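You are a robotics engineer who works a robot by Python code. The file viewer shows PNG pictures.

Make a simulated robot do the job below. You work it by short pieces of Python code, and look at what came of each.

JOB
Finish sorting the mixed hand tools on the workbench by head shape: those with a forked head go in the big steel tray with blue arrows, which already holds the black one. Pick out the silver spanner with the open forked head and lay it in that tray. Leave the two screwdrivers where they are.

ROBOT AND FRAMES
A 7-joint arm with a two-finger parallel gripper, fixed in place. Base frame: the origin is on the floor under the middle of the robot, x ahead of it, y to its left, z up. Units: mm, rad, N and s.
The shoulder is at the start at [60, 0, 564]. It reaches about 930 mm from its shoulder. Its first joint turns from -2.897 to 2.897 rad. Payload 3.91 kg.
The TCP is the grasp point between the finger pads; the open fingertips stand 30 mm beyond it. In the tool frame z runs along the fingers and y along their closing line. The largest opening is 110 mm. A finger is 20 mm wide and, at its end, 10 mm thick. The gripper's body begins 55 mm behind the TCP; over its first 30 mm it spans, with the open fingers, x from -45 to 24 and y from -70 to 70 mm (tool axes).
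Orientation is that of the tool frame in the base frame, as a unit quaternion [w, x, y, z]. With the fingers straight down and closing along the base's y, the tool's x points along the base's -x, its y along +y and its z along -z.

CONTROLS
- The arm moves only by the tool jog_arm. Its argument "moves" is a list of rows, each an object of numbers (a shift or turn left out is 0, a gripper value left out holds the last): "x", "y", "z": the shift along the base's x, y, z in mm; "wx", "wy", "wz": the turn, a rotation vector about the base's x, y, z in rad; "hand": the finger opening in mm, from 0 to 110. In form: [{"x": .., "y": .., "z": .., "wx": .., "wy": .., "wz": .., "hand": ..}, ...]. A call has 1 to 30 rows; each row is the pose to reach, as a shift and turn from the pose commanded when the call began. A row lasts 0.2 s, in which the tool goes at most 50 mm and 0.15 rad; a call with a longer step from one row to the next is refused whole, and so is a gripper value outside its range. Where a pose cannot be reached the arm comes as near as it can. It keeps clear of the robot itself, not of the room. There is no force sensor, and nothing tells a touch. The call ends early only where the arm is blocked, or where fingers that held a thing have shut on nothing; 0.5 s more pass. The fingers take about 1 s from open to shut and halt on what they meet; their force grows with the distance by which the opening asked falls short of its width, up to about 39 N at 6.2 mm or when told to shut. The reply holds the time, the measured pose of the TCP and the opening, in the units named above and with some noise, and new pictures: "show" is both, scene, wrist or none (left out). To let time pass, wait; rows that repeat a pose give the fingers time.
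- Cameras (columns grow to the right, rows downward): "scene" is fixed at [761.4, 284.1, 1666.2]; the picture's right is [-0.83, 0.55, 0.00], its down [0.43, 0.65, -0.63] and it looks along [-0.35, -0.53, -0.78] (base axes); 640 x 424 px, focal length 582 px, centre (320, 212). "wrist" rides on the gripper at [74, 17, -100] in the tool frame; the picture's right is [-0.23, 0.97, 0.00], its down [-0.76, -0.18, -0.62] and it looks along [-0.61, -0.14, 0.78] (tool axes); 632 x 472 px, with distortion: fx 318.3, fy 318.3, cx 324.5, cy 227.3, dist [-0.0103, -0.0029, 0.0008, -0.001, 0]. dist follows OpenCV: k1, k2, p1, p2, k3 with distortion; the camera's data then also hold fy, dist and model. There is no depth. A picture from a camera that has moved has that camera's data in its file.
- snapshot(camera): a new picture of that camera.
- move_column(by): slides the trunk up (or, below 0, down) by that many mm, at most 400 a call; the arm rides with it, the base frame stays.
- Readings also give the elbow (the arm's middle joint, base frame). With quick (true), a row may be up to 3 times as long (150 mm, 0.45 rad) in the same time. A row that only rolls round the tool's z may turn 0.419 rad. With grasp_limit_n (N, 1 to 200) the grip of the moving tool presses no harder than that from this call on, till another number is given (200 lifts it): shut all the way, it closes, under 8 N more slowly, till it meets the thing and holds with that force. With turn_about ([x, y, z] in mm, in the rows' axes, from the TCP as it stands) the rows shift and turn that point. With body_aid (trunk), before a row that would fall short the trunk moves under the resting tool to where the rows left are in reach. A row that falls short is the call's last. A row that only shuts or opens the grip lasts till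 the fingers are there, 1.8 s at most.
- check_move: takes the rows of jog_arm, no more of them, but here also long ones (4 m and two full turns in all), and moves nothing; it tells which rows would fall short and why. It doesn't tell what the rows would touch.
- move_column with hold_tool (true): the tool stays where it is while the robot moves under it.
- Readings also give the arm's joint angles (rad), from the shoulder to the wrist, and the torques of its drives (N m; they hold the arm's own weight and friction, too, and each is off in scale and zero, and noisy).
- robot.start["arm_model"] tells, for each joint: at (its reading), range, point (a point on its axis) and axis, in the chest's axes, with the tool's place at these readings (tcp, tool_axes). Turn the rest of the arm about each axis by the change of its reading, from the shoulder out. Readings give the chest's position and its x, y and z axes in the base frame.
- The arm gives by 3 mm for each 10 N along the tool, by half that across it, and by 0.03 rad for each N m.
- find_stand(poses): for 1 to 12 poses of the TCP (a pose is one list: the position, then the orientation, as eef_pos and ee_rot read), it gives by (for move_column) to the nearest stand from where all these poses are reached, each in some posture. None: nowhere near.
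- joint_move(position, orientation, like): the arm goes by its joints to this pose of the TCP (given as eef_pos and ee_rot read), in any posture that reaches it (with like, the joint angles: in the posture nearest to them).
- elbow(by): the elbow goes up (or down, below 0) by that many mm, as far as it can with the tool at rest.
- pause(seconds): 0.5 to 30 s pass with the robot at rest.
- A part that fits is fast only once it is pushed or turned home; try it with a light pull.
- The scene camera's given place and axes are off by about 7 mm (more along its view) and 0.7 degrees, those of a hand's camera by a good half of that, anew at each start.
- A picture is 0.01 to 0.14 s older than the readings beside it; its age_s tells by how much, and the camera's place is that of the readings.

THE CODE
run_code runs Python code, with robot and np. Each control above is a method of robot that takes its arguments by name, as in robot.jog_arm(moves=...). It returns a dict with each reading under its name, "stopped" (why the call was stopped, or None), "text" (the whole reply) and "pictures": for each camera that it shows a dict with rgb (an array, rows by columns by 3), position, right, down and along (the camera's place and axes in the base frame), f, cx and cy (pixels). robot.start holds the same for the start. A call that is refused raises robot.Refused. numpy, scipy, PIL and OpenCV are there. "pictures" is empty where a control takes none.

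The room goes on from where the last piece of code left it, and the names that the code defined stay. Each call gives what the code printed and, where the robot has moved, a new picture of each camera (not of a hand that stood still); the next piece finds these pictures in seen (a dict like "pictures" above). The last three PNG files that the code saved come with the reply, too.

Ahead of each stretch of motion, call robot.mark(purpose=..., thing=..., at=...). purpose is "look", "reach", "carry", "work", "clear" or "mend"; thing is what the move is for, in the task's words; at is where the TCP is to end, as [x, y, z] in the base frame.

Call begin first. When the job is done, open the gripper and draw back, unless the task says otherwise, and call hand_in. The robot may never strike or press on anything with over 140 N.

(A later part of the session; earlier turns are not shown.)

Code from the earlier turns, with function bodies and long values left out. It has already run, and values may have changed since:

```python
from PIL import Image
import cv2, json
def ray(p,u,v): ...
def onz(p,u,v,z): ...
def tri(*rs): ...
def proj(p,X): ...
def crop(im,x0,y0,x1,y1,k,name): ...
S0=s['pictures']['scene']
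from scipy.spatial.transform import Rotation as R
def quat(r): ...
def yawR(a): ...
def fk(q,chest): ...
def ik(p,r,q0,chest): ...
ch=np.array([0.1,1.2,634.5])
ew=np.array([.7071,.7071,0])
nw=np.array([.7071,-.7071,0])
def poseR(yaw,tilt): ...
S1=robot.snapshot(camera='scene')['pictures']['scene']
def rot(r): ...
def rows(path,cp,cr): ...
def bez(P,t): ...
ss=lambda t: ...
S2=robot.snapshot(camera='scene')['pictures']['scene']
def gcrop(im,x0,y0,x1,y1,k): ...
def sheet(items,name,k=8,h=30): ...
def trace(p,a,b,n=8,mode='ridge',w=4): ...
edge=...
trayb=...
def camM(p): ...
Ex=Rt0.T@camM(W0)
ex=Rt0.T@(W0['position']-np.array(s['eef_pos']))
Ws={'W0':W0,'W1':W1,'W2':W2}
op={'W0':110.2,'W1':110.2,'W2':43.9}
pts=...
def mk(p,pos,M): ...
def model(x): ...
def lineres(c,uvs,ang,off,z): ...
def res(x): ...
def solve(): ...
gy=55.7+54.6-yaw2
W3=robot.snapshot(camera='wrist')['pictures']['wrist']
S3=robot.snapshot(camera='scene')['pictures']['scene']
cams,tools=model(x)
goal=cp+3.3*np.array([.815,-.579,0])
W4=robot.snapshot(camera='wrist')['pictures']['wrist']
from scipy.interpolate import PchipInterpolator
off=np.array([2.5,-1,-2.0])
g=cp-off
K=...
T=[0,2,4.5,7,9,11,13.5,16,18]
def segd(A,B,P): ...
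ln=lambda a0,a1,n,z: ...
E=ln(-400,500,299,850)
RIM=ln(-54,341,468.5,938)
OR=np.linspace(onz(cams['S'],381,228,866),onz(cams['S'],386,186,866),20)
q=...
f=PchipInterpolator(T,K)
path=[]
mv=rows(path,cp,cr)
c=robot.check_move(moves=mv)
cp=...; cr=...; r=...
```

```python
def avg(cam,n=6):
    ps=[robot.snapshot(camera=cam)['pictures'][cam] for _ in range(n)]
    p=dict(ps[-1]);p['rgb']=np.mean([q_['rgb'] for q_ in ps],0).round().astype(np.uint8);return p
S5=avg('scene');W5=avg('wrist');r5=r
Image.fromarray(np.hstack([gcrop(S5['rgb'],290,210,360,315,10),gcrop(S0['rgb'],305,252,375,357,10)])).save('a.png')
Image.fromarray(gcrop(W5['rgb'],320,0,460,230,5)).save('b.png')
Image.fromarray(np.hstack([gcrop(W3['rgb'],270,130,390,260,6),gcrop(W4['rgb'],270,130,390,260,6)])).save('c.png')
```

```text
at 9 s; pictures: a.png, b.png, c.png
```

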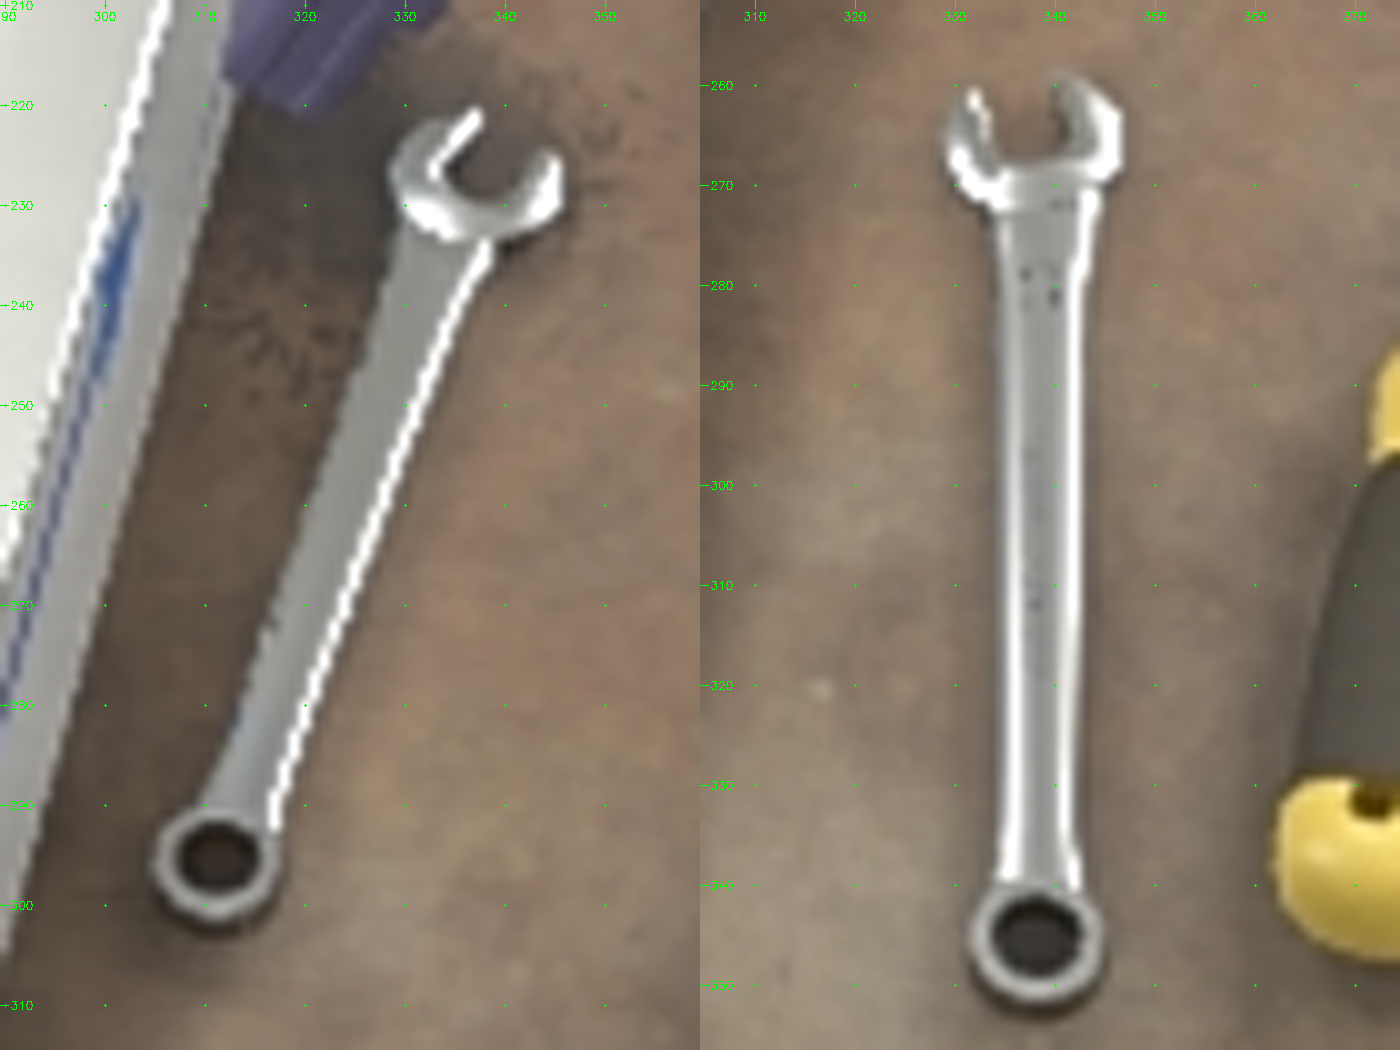

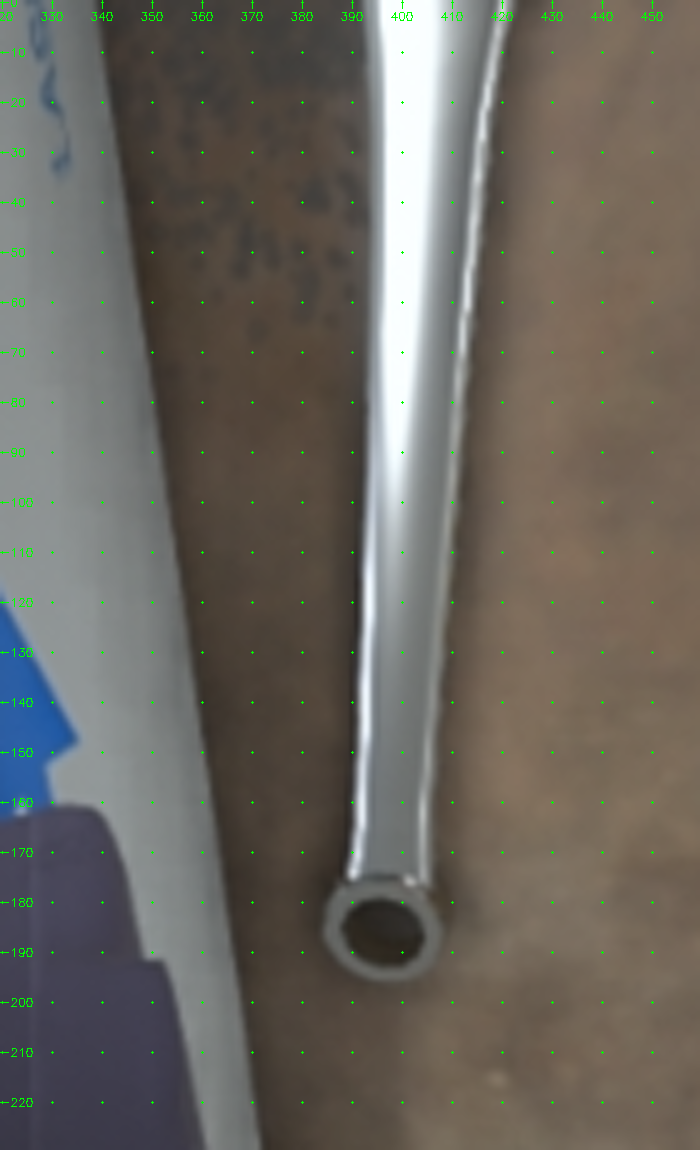

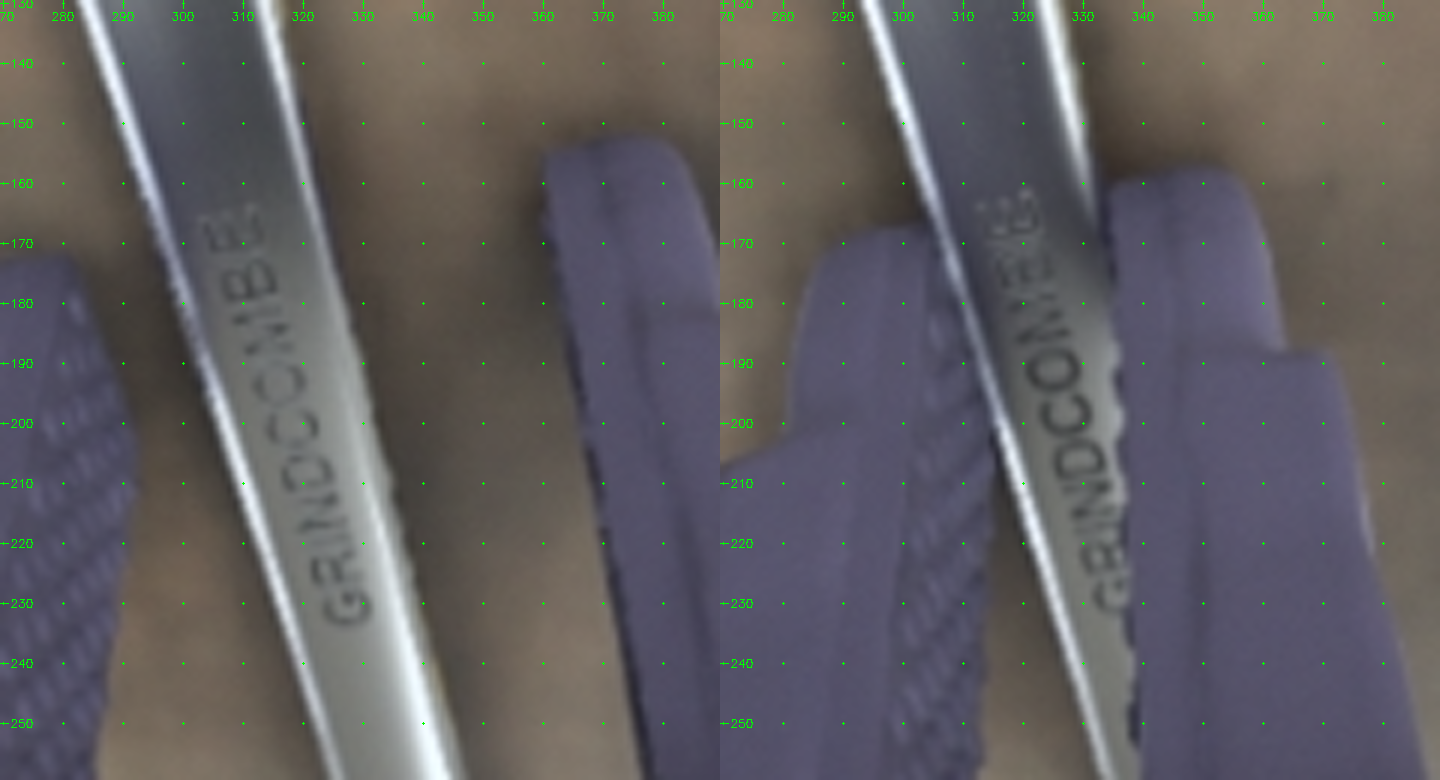

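```python
Ws['W4']=W4;op['W4']=12.6;Ws['W5']=W5;op['W5']=0.1
edge['W4']=trace(W4,(571,6),(493,230),6);trayb['W4']=trace(W4,(93,6),(208,282),6,'e')
edge['W5']=trace(W5,(628,85),(569,250),5);trayb['W5']=trace(W5,(340,6),(372,235),6,'e')
pts['speck']['W5']=(419,215.3);pts['n13']['W4']=(299,92)
pts['ring2']={'S':(311.2,295.4),'W5':(396.2,186)};names=list(pts)
x=solve();cams,tools=model(x)
for n,X in zip(names,x[20+6*len(Ws):].reshape(-1,3)):print(n,X)
print({k:t[0] for k,t in tools.items()})
for k in edge:print(k,np.array(lineres(cams[k],edge[k],x[15],x[16],x[12]-.4)),np.array(lineres(cams[k],trayb[k],x[17],x[18],x[12]+.3)) if k in trayb else '')
nwall=np.array([np.sin(x[17]),-np.cos(x[17]),0]);print(np.degrees(x[17]))
gap=lambda X:x[18]-X@nwall
for n,c,uv,z in(('ringend','S',(309,301),857),('ring','S',(311.2,295.4),857),('fork','S',(337.5,227.5),854.5),('tips','S',(341,222.5),854.5),('neck','S',(333,236),853),('w','W5',(407,10),853),('w','W5',(404,70),853),('w','W5',(400,130),853),('w','W5',(397.5,170),853.5)):
    X=onz(cams[c],*uv,z);print(n,X,'gap %.1f along %.1f'%(gap(X),X@ew))
for c,uv in (('W2',(44,10)),('W2',(185,300)),('W3',(2,312)),('W3',(57,372)),('W5',(271,6)),('W5',(311,160))):
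    o,dd=ray(cams[c],*uv);print('rim',c,o+dd*gap(o)/(dd@nwall))
Image.fromarray(np.hstack([gcrop(S2['rgb'],280,170,385,305,7),gcrop(S5['rgb'],295,100,400,235,7)])).save('a.png')
Image.fromarray(np.hstack([gcrop(S3['rgb'],295,190,400,325,7),gcrop(S1['rgb'],420,230,525,365,7)])).save('b.png')
Image.fromarray(np.hstack([gcrop(W3['rgb'],0,290,90,472,6),gcrop(W5['rgb'],260,0,350,182,6)])).save('c.png')
```

```text
rms 0.750920498716802 max 5.140127648398104 
scene [ 8.17 -4.33  2.08] [0.05 0.42 0.09] wrist [ 2.87  2.99 -4.4 ] [-0.08 -0.15 -0.04] 
bench 849.3319935708081 0.9221129154495252 [  0.6   -0.18   0.79 298.39   0.78 466.61   0.23]
ring [503.22 -31.38 857.57]
hole [454.98 -13.29 880.76]
speck [504.28 -88.88 849.32]
tipR [ 406.67 -159.51  854.19]
tipL [ 422.31 -166.32  853.98]
n13 [ 434.6  -128.19  853.4 ]
ring2 [ 489.66 -127.33  857.16]
{'W0': array([334.39,  45.56, 831.53]), 'W1': array([334.37,  46.58, 900.66]), 'W2': array([ 471.32, -101.33,  920.99]), 'W3': array([455.69, -90.46, 880.63]), 'W4': array([459.2 , -92.4 , 880.99]), 'W5': array([ 429.38, -178.15,  999.1 ])}
W0 [-0.02  0.08  0.23  0.26] [0.41 0.42]
W1 [-0.48 -0.3  -0.32 -0.18 -0.22 -0.15] [ 0.2  -0.    0.11]
W2 [-0.32 -0.14  0.01  0.52  0.44] [-0.11 -0.14  0.   -0.13 -0.12]
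S [-0.21 -0.07  0.2   0.47  0.61  0.98] 
W3 [ 0.1   0.2   0.59  0.68 -2.6  -5.14] [ 0.13  0.07 -0.01  0.05  0.02 -0.03]
W4 [ 0.17  0.2   0.32  0.87 -2.64 -2.08] [ 0.33  0.35  0.26  0.18  0.08 -0.04]
W5 [-0.23 -0.02  0.19  0.27  0.47] [-0.48 -0.44 -0.23 -0.15 -0.24 -0.25]
44.77683015554995
ringend [ 497.97 -120.39  857.  ] gap 30.4 along 267.0
ring [ 489.39 -127.1   857.  ] gap 31.7 along 256.2
fork [ 374.2  -218.54  854.5 ] gap 47.9 along 110.1
tips [ 362.61 -224.32  854.5 ] gap 52.0 along 97.8
neck [ 390.76 -208.41  853.  ] gap 43.4 along 128.9
w [ 389.74 -207.43  853.  ] gap 44.9 along 128.9
w [ 416.8  -185.58  853.  ] gap 41.3 along 163.5
w [ 451.24 -158.66  853.  ] gap 36.1 along 206.9
w [ 479.24 -136.44  853.5 ] gap 32.2 along 242.4
rim W2 [ 462.07 -198.84  935.19]
rim W2 [ 537.57 -123.93  935.05]
rim W3 [ 501.96 -159.26  935.03]
rim W3 [ 520.97 -140.4   936.9 ]
rim W5 [ 406.25 -254.22  934.91]
rim W5 [ 462.95 -197.97  934.4 ]
at 9 s; pictures: a.png, b.png, c.png
```

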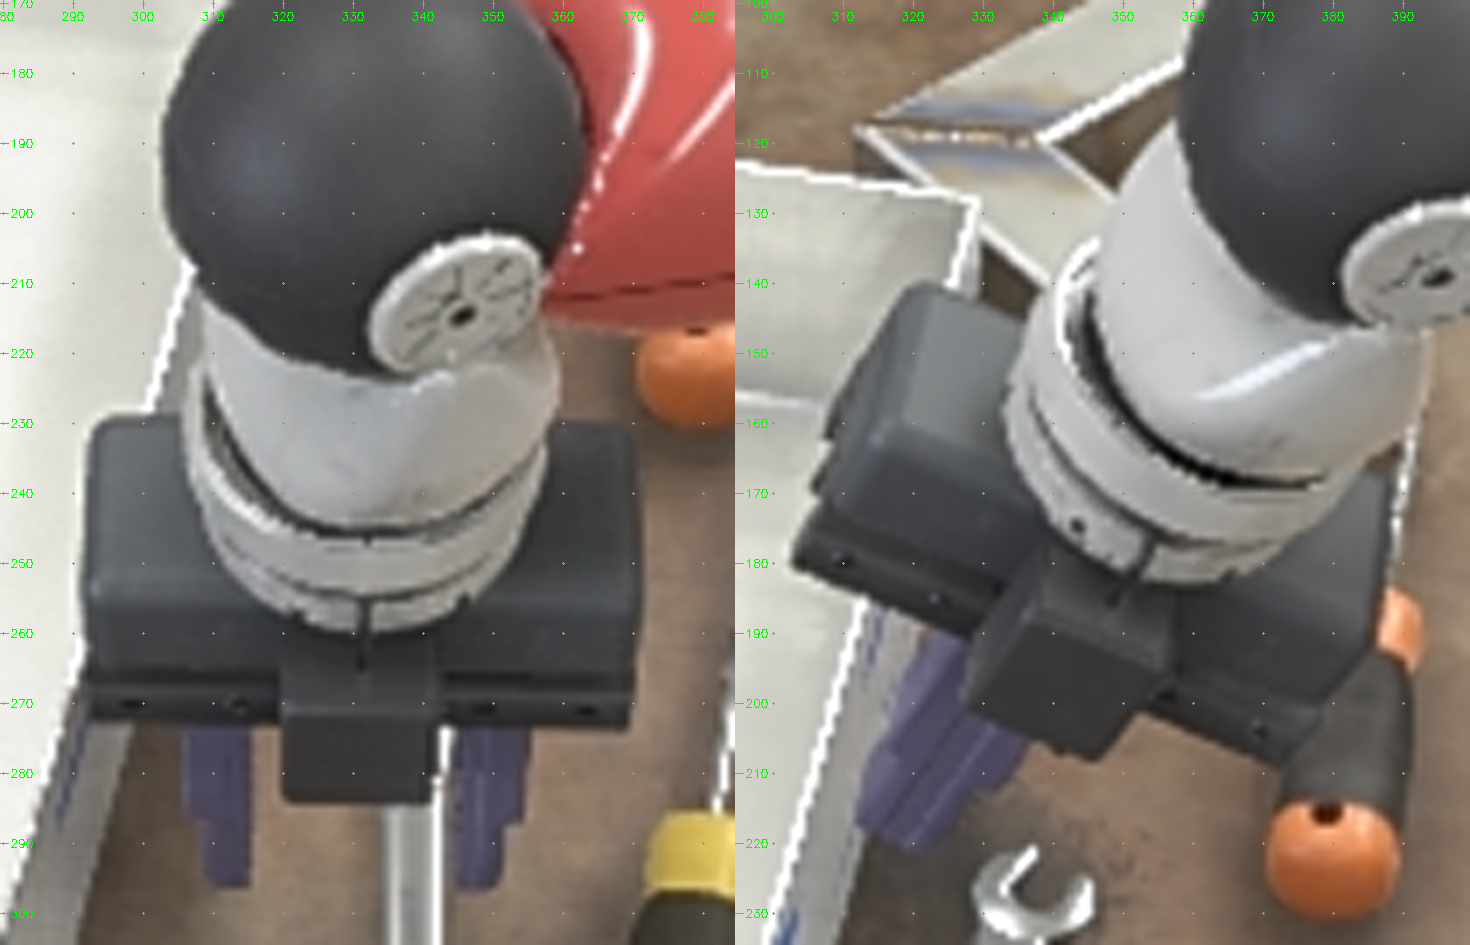

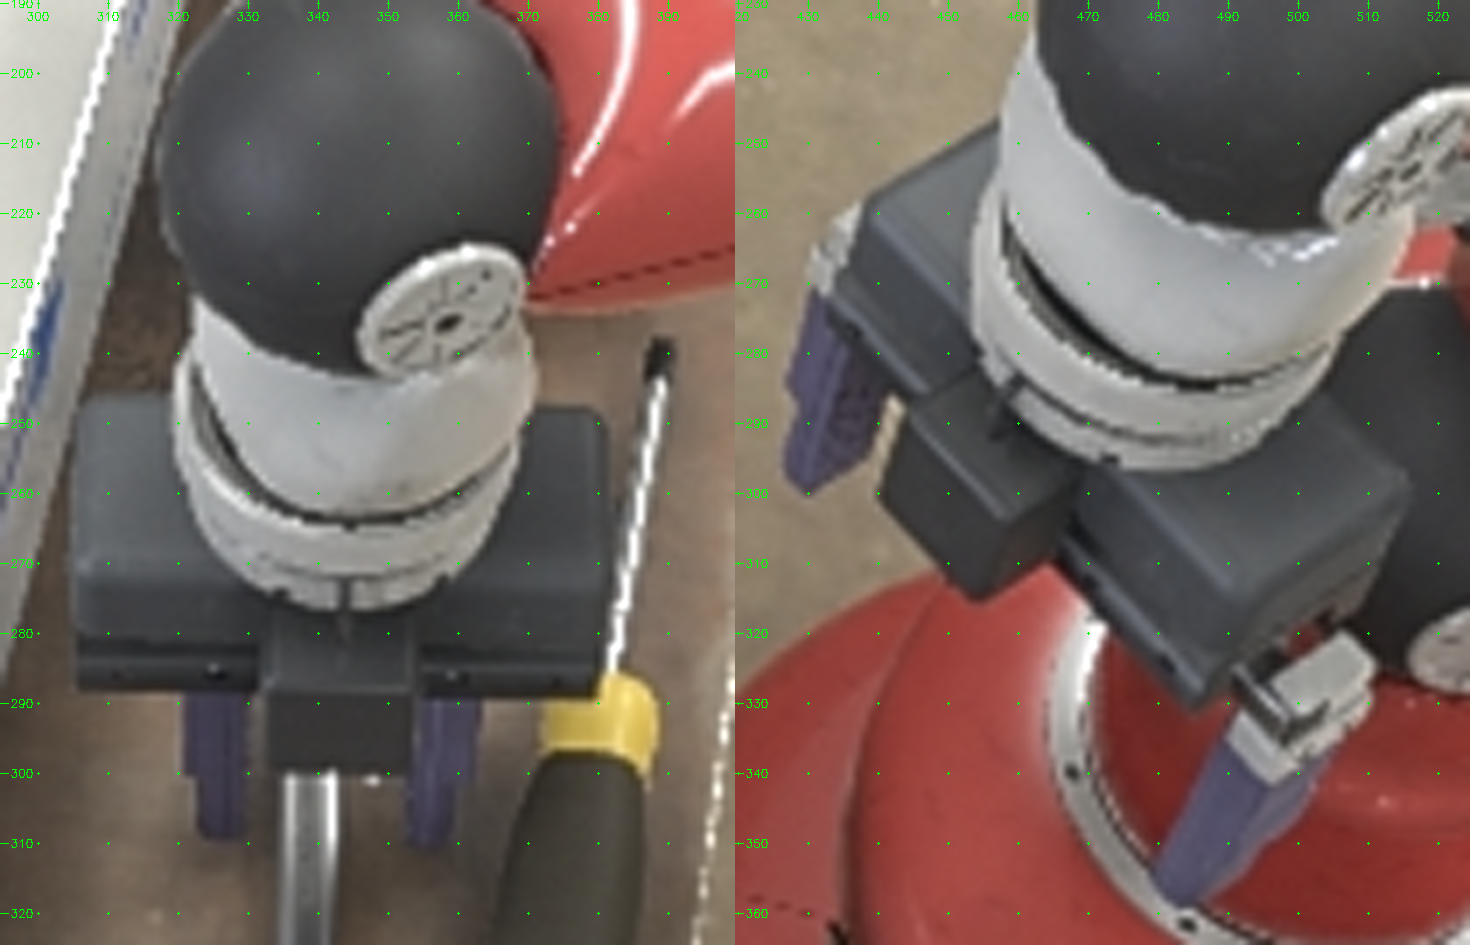

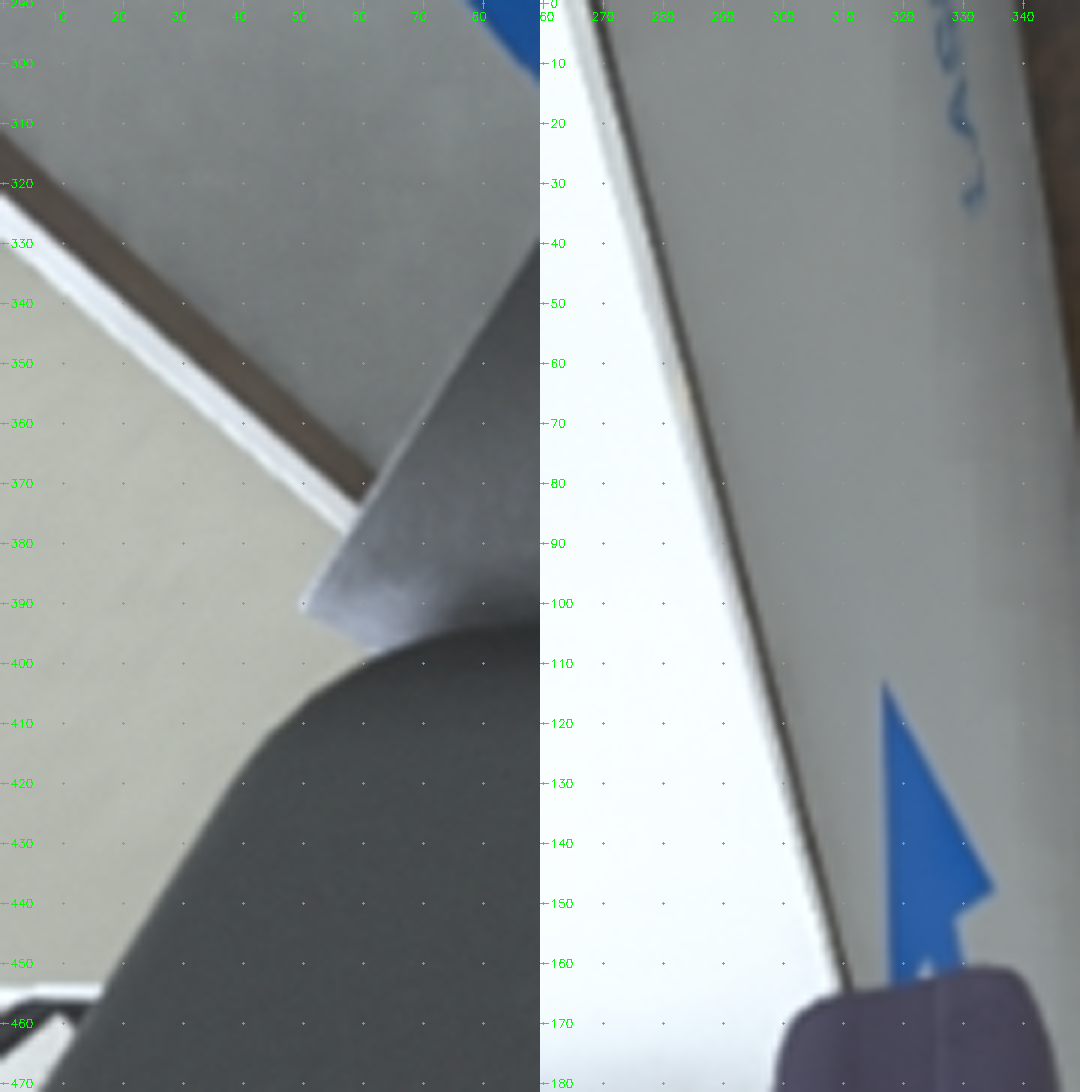

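```python
ex=np.array([74.,17,-100]);edge['W3']=edge['W3'][:3];edge['W4']=edge['W4'][:3]
x=solve();cams,tools=model(x);print({k:t[0] for k,t in tools.items()})
for n,X in zip(names,x[20+6*len(Ws):].reshape(-1,3)):print(n,X)
nwall=np.array([np.sin(x[17]),-np.cos(x[17]),0]);ewall=np.array([np.cos(x[17]),np.sin(x[17]),0])
A,B=onz(cams['S'],341,222.5,854.5),onz(cams['S'],309,301,857);com=A+(B-A)*.485;print('com',com,gap(com),com@ewall)
for uv in ((389,239),(382,286)):
    X=onz(cams['S'],*uv,862);print('yellow shaft',gap(X),X@ewall)
cp=(np.array(r5['eef_pos'])+tools['W5'][0])/2;cr=rot(r5)
al=com@ewall
def W(a,gp,z): return a*ewall+(x[18]-gp)*nwall+[0,0,z]
K=np.array([[cp@ewall,gap(cp),cp[2],47,22,0],[al,66,970,45,15,45],[al,70,935,43,6,76],[al,66,898,42,0,80]])
f=PchipInterpolator([0,3,5.5,9],K);path=[]
RIM=np.array([W(a,0,z) for a in np.linspace(100,260,81) for z in np.linspace(850,936,44)])
def boxd(L,lo_,hi_):return np.linalg.norm(np.maximum(0,np.maximum(np.array(lo_)-L,L-np.array(hi_))),axis=1).min()
for i in range(1,10):
    a_,g_,z_,yw,tl,h=f(i);p=W(a_,g_,z_);rr=poseR(yw,tl);path.append((p,rr,h));L=rr.inv().apply(RIM-p)
    print(p,'%.0f body %.0f finger %.0f'%(h,boxd(L,[-45,-55,-130],[24,55,-55]),boxd(L,[-12,-h/2-15,-55],[12,h/2+15,30])))
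mv=rows(path,cp,cr);print(mv[0]);print(robot.check_move(moves=mv)['text'])
```

```text
rms 0.4896520530348863 max 2.2957743428345623 
scene [ 4.28 -2.83  2.28] [ 0.13  0.53 -0.03] wrist [ 2.79  0.91 -3.65] [-0.17 -0.02 -0.16] 
bench 848.5796371461394 0.8839278883480786 [  0.66  -0.11   0.78 299.82   0.78 469.27   0.24]
{'W0': array([334.98,  43.84, 830.6 ]), 'W1': array([334.97,  44.86, 899.76]), 'W2': array([ 473.13, -102.17,  920.14]), 'W3': array([457.43, -91.15, 880.01]), 'W4': array([460.93, -93.08, 880.41]), 'W5': array([ 431.3 , -179.26,  998.65])}
ring [504.64 -32.4  857.26]
hole [456.39 -14.45 880.38]
speck [505.95 -89.74 848.58]
tipR [ 407.77 -161.1   853.46]
tipL [ 423.45 -167.88  853.27]
n13 [ 436.23 -129.18  853.42]
ring2 [ 491.2  -128.36  856.92]
com [ 429.82 -174.92  855.71] 41.84067492201535 180.68995295118327
yellow shaft 140.48570356061208 123.26552834488342
yellow shaft 141.05157263049546 219.81997979430957
[ 423.35 -169.57  990.36] 16 body 123 finger 39
[ 416.54 -161.93  980.82] 31 body 116 finger 34
[ 412.76 -157.82  970.  ] 45 body 105 finger 26
[ 411.08 -156.14  956.52] 60 body 89 finger 18
[ 410.08 -155.13  941.62] 73 body 71 finger 14
[ 409.97 -155.02  929.02] 77 body 55 finger 14
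[ 410.33 -155.39  917.64] 79 body 42 finger 13
[ 411.21 -156.27  907.23] 80 body 30 finger 12
[ 412.76 -157.82  898.  ] 80 body 19 finger 10
{'x': -8.745934335397408, 'y': 9.85335009825522, 'z': -7.8710374251810435, 'wx': 0.025885203050138823, 'wy': 0.026682601032775373, 'wz': -0.0037158968031199874, 'hand': 15.955255243212896}
every row is in reach
at 9 s; pictures: scene, wrist
```

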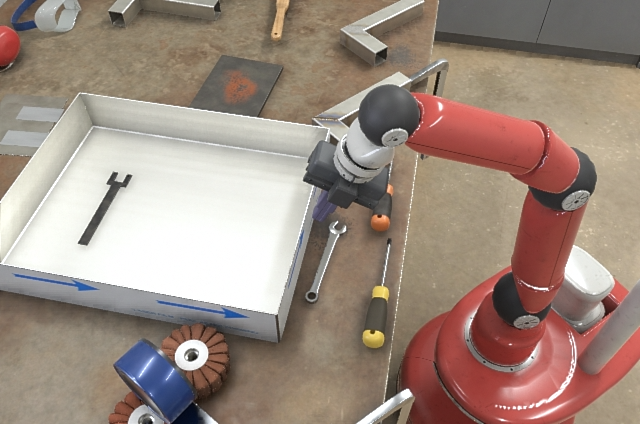

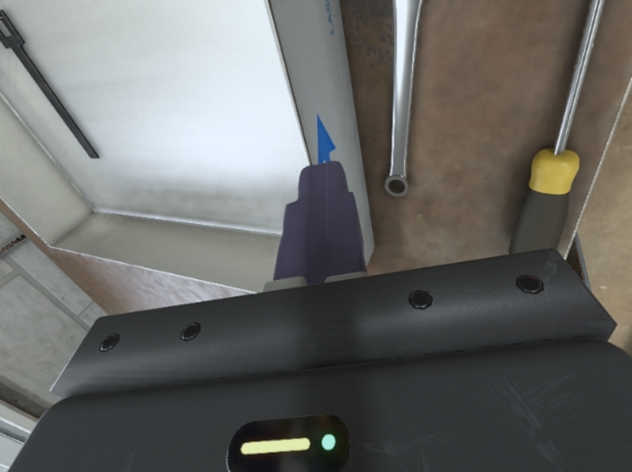

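```python
robot.mark(purpose="mend",thing="silver spanner",at=[413,-158,898])
r=robot.jog_arm(moves=mv);print(r['text'])
cp,cr=np.array(path[-1][0]),path[-1][1]
W6=avg('wrist');S6=avg('scene')
def addview(k,Wp,o):
    global x,cams,tools
    xx=np.r_[x[:20+6*len(Ws)],np.zeros(6)];Ws[k]=Wp;op[k]=o
    return model(xx)
c_,t_=addview('W6',W6,r['opening']);print(t_['W6'][0],gap(t_['W6'][0]))
im=cv2.resize(W6['rgb'],None,fx=2,fy=2,interpolation=cv2.INTER_CUBIC)
t6,Rt6=t_['W6']
for sg in(-1,1):
    Q=np.array([t6+Rt6@np.array([a,sg*b,30]) for a,b in((10,40),(-10,40),(-10,50),(10,50))]);Q[:,2]=852
    cv2.polylines(im,[(proj(c_['W6'],Q)*2).astype(np.int32)],True,(0,255,0),1)
Image.fromarray(im).save('a.png')
```

```text
time_s: 11.4
eef_pos: [412.1, -158.8, 899.2]
ee_rot: [0.001, -0.358, 0.934, -0.002]
opening: 79.8
joint angles: [0.625, 0.037, 0.209, 1.36, -0.005, 1.742, -1.15]
joint torques: [0.16, -9.76, 0.28, -7.03, 0.07, 0.09, -0.03]
elbow: [104.5, -22.1, 1010.8]
joints allow a turn about the tool's z of: [4.014, -1.745]
trunk travel left (down, up): [-189.0, 1.0]
chest position: [1.4, -0.0, 634.4]
chest axes: [[1.0, 0.0, -0.0011], [0.0, 1.0, -0.0003], [0.0011, 0.0003, 1.0]]
[ 412.58 -158.1   899.81] 65.92757660494505
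at 11 s; pictures: scene, wrist, a.png
```

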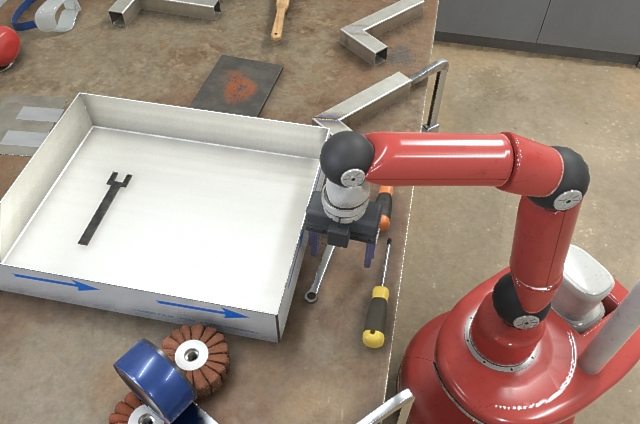

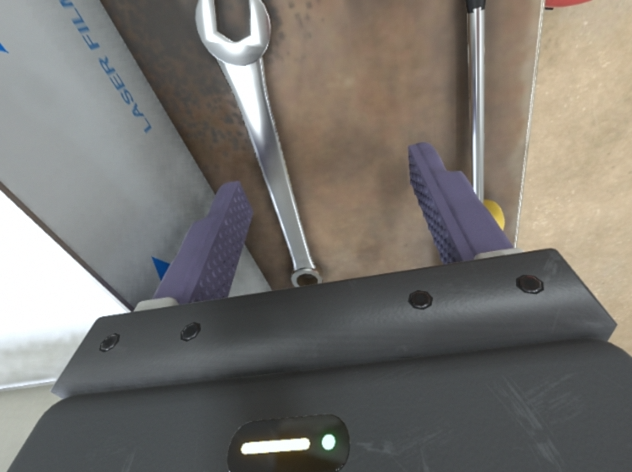

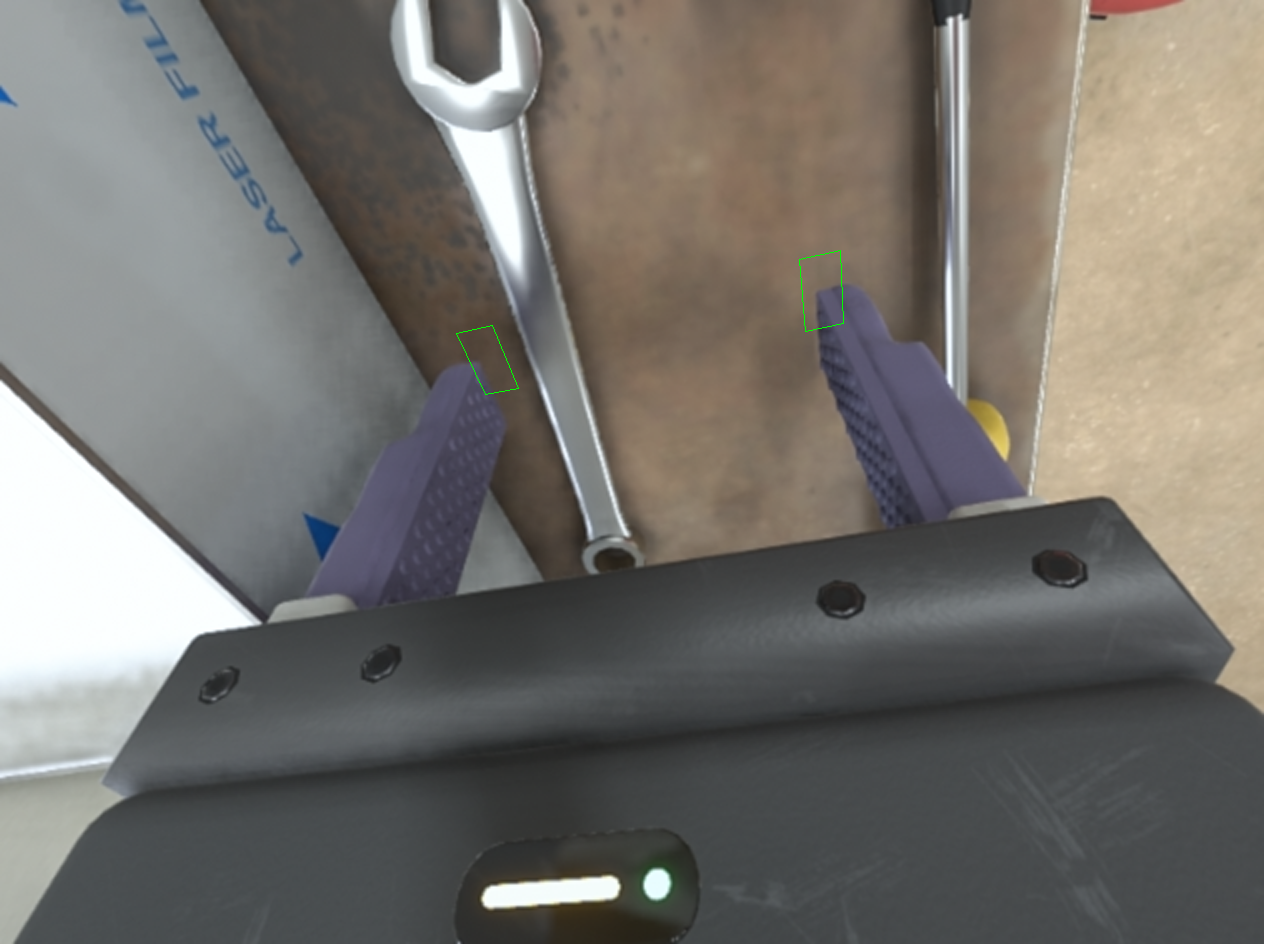

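```python
goal=cp+nwall*1.0+[0,0,-20.3]
path=[(cp+(goal-cp)*t,cr,80) for t in(.3,.65,.9,1)]+[(goal,cr,h) for h in(74,64,54,44,34,24)]
robot.mark(purpose="mend",thing="silver spanner",at=[413,-159,879])
r=robot.jog_arm(moves=rows(path,cp,cr),grasp_limit_n=14);print(r['text'])
cp=goal
W7=avg('wrist');S7=avg('scene')
def cam_of(p):
    Rt=camM(p)@Ex.T;t=p['position']-Rt@ex
    return mk(p,t+Rt@(ex+x[6:9]),Rt@Ex@R.from_rotvec(x[9:12]).as_matrix()),t,Rt
print(cam_of(W7)[1])
Image.fromarray(W7['rgb']).resize((1264,944),Image.BICUBIC).save('a.png')
```

```text
time_s: 16.2
eef_pos: [414.0, -159.7, 880.5]
ee_rot: [-0.001, -0.357, 0.934, -0.001]
opening: 25.8
joint angles: [0.623, 0.03, 0.206, 1.426, -0.007, 1.686, -1.148]
joint torques: [-0.55, -7.71, 1.01, -5.52, 0.17, -0.16, -0.03]
elbow: [103.1, -22.3, 1008.8]
joints allow a turn about the tool's z of: [4.014, -1.745]
trunk travel left (down, up): [-189.0, 1.0]
chest position: [0.3, 0.7, 635.0]
chest axes: [[1.0, -0.0001, -0.0005], [0.0001, 1.0, -0.0004], [0.0005, 0.0004, 1.0]]
[ 414.67 -158.51  880.09]
at 16 s; pictures: scene, wrist, a.png
```

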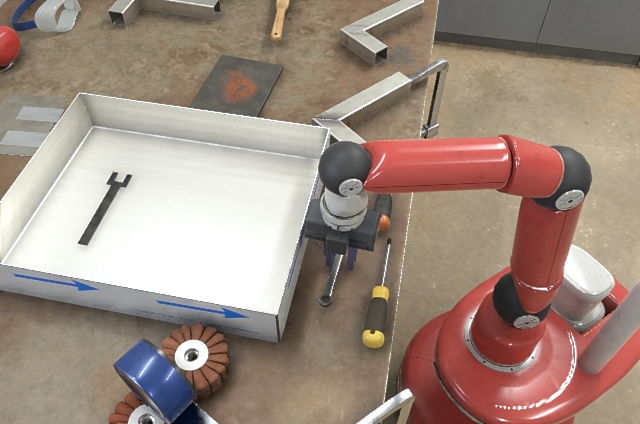

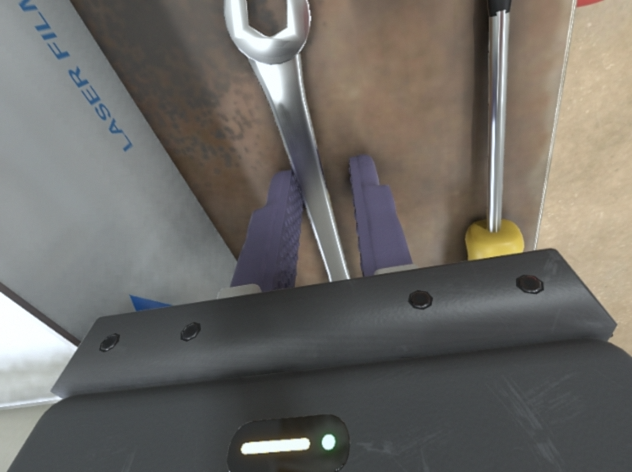

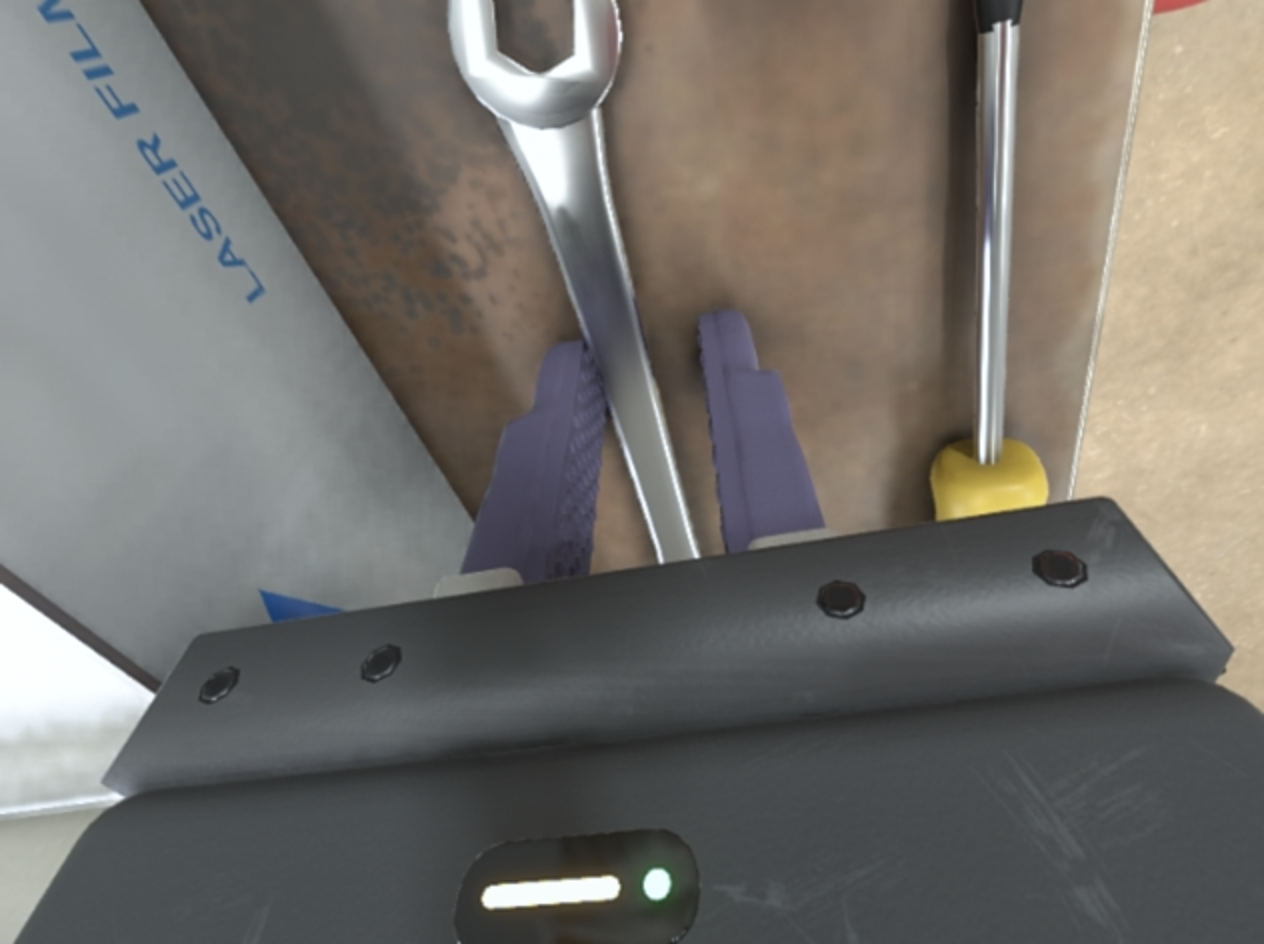

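```python
robot.mark(purpose="mend",thing="silver spanner",at=[414,-159,892])
r=robot.jog_arm(moves=[dict(hand=0)],grasp_limit_n=10);print(r['text'])
W8=avg('wrist',3)
if 10<r['opening']<15:
    r=robot.jog_arm(moves=[dict(z=4),dict(z=12)],show='wrist');print(r['text']);cp=cp+[0,0,12]
    W9=r['pictures']['wrist']
    r=robot.pause(seconds=1.5);print(r['time_s'],r['opening'])
    W10=avg('wrist',3)
    Image.fromarray(np.hstack([gcrop(p['rgb'],215,0,385,290,3) for p in (W8,W9,W10)])).save('a.png')
```

```text
time_s: 17.6
eef_pos: [413.9, -159.7, 880.5]
ee_rot: [-0.001, -0.357, 0.934, -0.001]
opening: 13.3
joint angles: [0.623, 0.03, 0.204, 1.426, -0.007, 1.688, -1.148]
joint torques: [-0.18, -7.83, 1.06, -5.52, 0.22, -0.2, -0.03]
elbow: [103.1, -22.3, 1008.8]
joints allow a turn about the tool's z of: [4.014, -1.745]
trunk travel left (down, up): [-189.0, 1.0]
chest position: [0.3, 0.7, 635.0]
chest axes: [[1.0, -0.0001, -0.0005], [0.0001, 1.0, -0.0004], [0.0005, 0.0004, 1.0]]
time_s: 18.5
eef_pos: [413.9, -159.9, 890.4]
ee_rot: [-0.002, -0.357, 0.934, -0.001]
opening: 13.3
joint angles: [0.62, 0.037, 0.204, 1.388, -0.007, 1.719, -1.148]
joint torques: [0.48, -10.04, 0.25, -7.08, -0.07, 0.11, -0.07]
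elbow: [105.2, -23.1, 1006.9]
joints allow a turn about the tool's z of: [4.014, -1.745]
trunk travel left (down, up): [-189.0, 1.0]
chest position: [0.7, 0.6, 634.9]
chest axes: [[1.0, 0.0001, -0.0012], [-0.0001, 1.0, -0.0004], [0.0012, 0.0004, 1.0]]
20.0 13.3
at 20 s; pictures: scene, wrist, a.png
```

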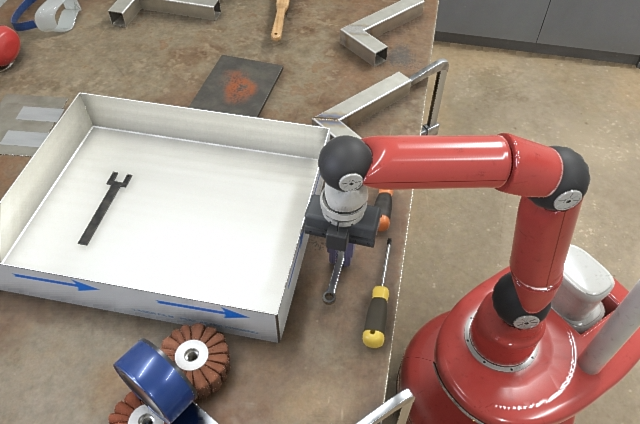

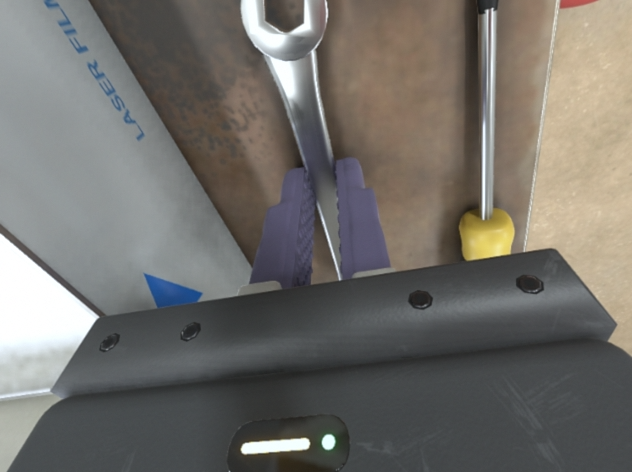

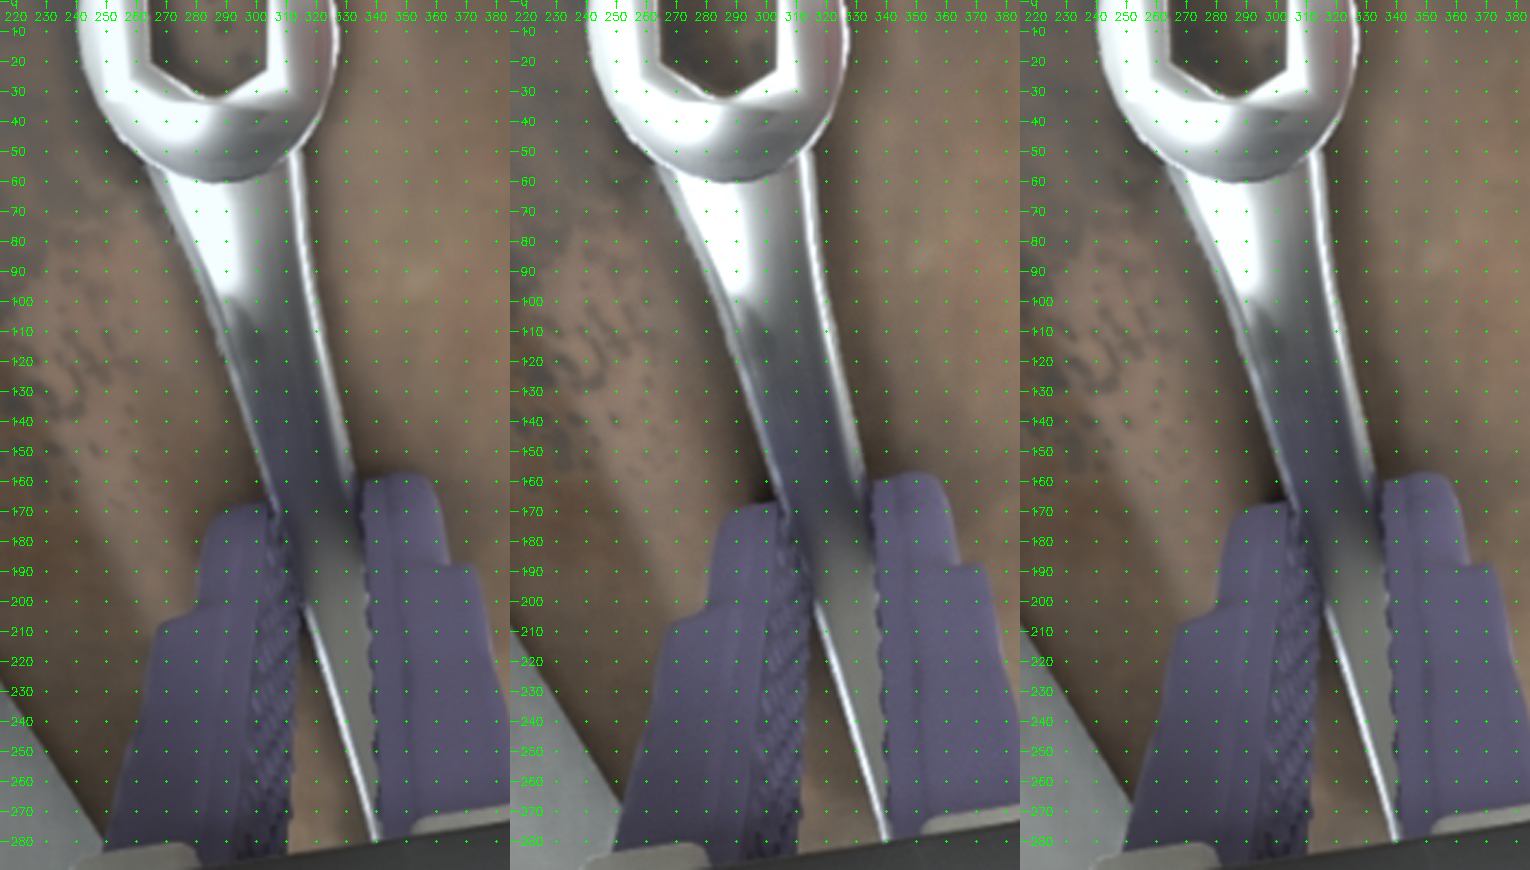

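```python
a0,g0=cp@ewall,gap(cp)
K=np.array([[a0,g0,cp[2],42,0],[a0-1,g0+2,920,42,3],[172,60,968,43,12],[155,32,994,44,18],[135,-15,996,45,21],[116,-66,976,45,20],[110,-94,938,45,14],[110,-99,903,45,7.5],[110,-100,882.2,45,4]])
T=[0,2.5,5.5,8,10,12,14.5,17,20]
f=PchipInterpolator(T,K);path=[];q=np.array(r['joint angles'])
RIM=np.array([W(a,0,936) for a in np.linspace(-54,341,200)])
ok=True
for i in range(1,21):
    a_,g_,z_,yw,tl=f(i);p=W(a_,g_,z_);rr=poseR(yw,tl);path.append((p,rr,None))
    q,e=ik(p,rr,q,ch);J=fk(q,ch)[2]
    v=(segd(J[1],J[3],E),segd(J[3],J[5],RIM),boxd(rr.inv().apply(RIM-p),[-45,-55,-130],[24,55,-55]),segd(p+rr.apply([85,0,28]),p+rr.apply([-85,0,28]),RIM))
    print(i,p,'e%.1f q4 %.2f q6 %.2f'%(e,q[3],q[5]),'upper %.0f fore %.0f body %.0f spanner %.0f'%v)
    ok&=e<1 and v[0]>95 and v[1]>90 and v[2]>10 and v[3]>28
mv=rows(path,cp,cr);c=robot.check_move(moves=mv);print(ok,c['text'])
if ok and 'every row' in c['text']:
    robot.mark(purpose="carry",thing="silver spanner",at=[float(round(v)) for v in path[-1][0]])
    r=robot.jog_arm(moves=mv);print(r['text'],r['stopped'])
    cp,cr=np.array(path[-1][0]),path[-1][1]
    W11=avg('wrist',3);print(cam_of(W11)[1])
    Image.fromarray(W11['rgb']).resize((1264,944),Image.BICUBIC).save('a.png')
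```

```text
1 [ 412.27 -157.59  900.8 ] e0.0 q4 1.36 q6 1.73 upper 228 fore 183 body 23 spanner 88
2 [ 411.59 -157.61  913.28] e0.0 q4 1.33 q6 1.75 upper 229 fore 197 body 36 spanner 80
3 [ 411.13 -158.37  927.45] e0.0 q4 1.29 q6 1.76 upper 229 fore 212 body 52 spanner 71
4 [ 410.87 -161.14  944.45] e0.0 q4 1.25 q6 1.76 upper 231 fore 230 body 72 spanner 61
5 [ 410.81 -165.57  961.05] e0.0 q4 1.21 q6 1.75 upper 233 fore 247 body 91 spanner 54
6 [ 411.28 -171.93  974.57] e0.0 q4 1.18 q6 1.74 upper 233 fore 258 body 105 spanner 49
7 [ 414.06 -184.15  987.22] e0.0 q4 1.12 q6 1.74 upper 229 fore 265 body 117 spanner 44
8 [ 418.59 -200.03  994.  ] e0.0 q4 1.09 q6 1.72 upper 224 fore 264 body 120 spanner 38
9 [ 426.79 -221.84  995.44] e0.0 q4 1.05 q6 1.68 upper 216 fore 256 body 114 spanner 33
10 [ 437.63 -247.43  996.  ] e0.0 q4 0.98 q6 1.67 upper 201 fore 242 body 106 spanner 42
11 [ 449.42 -274.75  988.99] e0.0 q4 0.91 q6 1.68 upper 181 fore 221 body 90 spanner 59
12 [ 460.21 -296.95  976.  ] e0.0 q4 0.87 q6 1.67 upper 165 fore 199 body 73 spanner 77
13 [ 468.12 -309.86  961.81] e0.0 q4 0.84 q6 1.68 upper 150 fore 180 body 62 spanner 89
14 [ 474.03 -318.85  945.66] e0.0 q4 0.81 q6 1.71 upper 135 fore 161 body 54 spanner 100
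15 [ 476.84 -322.11  930.45] e0.0 q4 0.81 q6 1.73 upper 127 fore 147 body 47 spanner 107
16 [ 478.46 -323.73  915.2 ] e0.0 q4 0.82 q6 1.75 upper 120 fore 134 body 42 spanner 113
17 [ 479.27 -324.54  903.  ] e0.0 q4 0.83 q6 1.77 upper 115 fore 124 body 40 spanner 119
18 [ 479.64 -324.91  894.13] e0.0 q4 0.84 q6 1.77 upper 112 fore 116 body 40 spanner 124
19 [ 479.89 -325.16  886.88] e0.0 q4 0.85 q6 1.78 upper 109 fore 111 body 40 spanner 128
20 [ 479.98 -325.25  882.2 ] e0.0 q4 0.85 q6 1.78 upper 108 fore 107 body 41 spanner 131
True every row is in reach
time_s: 24.3
eef_pos: [479.9, -326.3, 885.9]
ee_rot: [0.016, -0.382, 0.923, -0.033]
opening: 13.3
joint angles: [0.719, 0.443, 0.113, 0.843, -0.059, 1.785, -1.419]
joint torques: [-0.33, -16.02, 0.67, -5.17, -0.02, 0.4, -0.02]
elbow: [208.4, -126.0, 957.0]
joints allow a turn about the tool's z of: [4.712, -1.745]
trunk travel left (down, up): [-189.0, 1.0]
chest position: [1.0, -0.6, 633.9]
chest axes: [[1.0, 0.0, -0.0018], [0.0, 1.0, 0.0007], [0.0018, -0.0007, 1.0]] None
[ 480.42 -327.23  885.25]
at 24 s; pictures: scene, wrist, a.png
```

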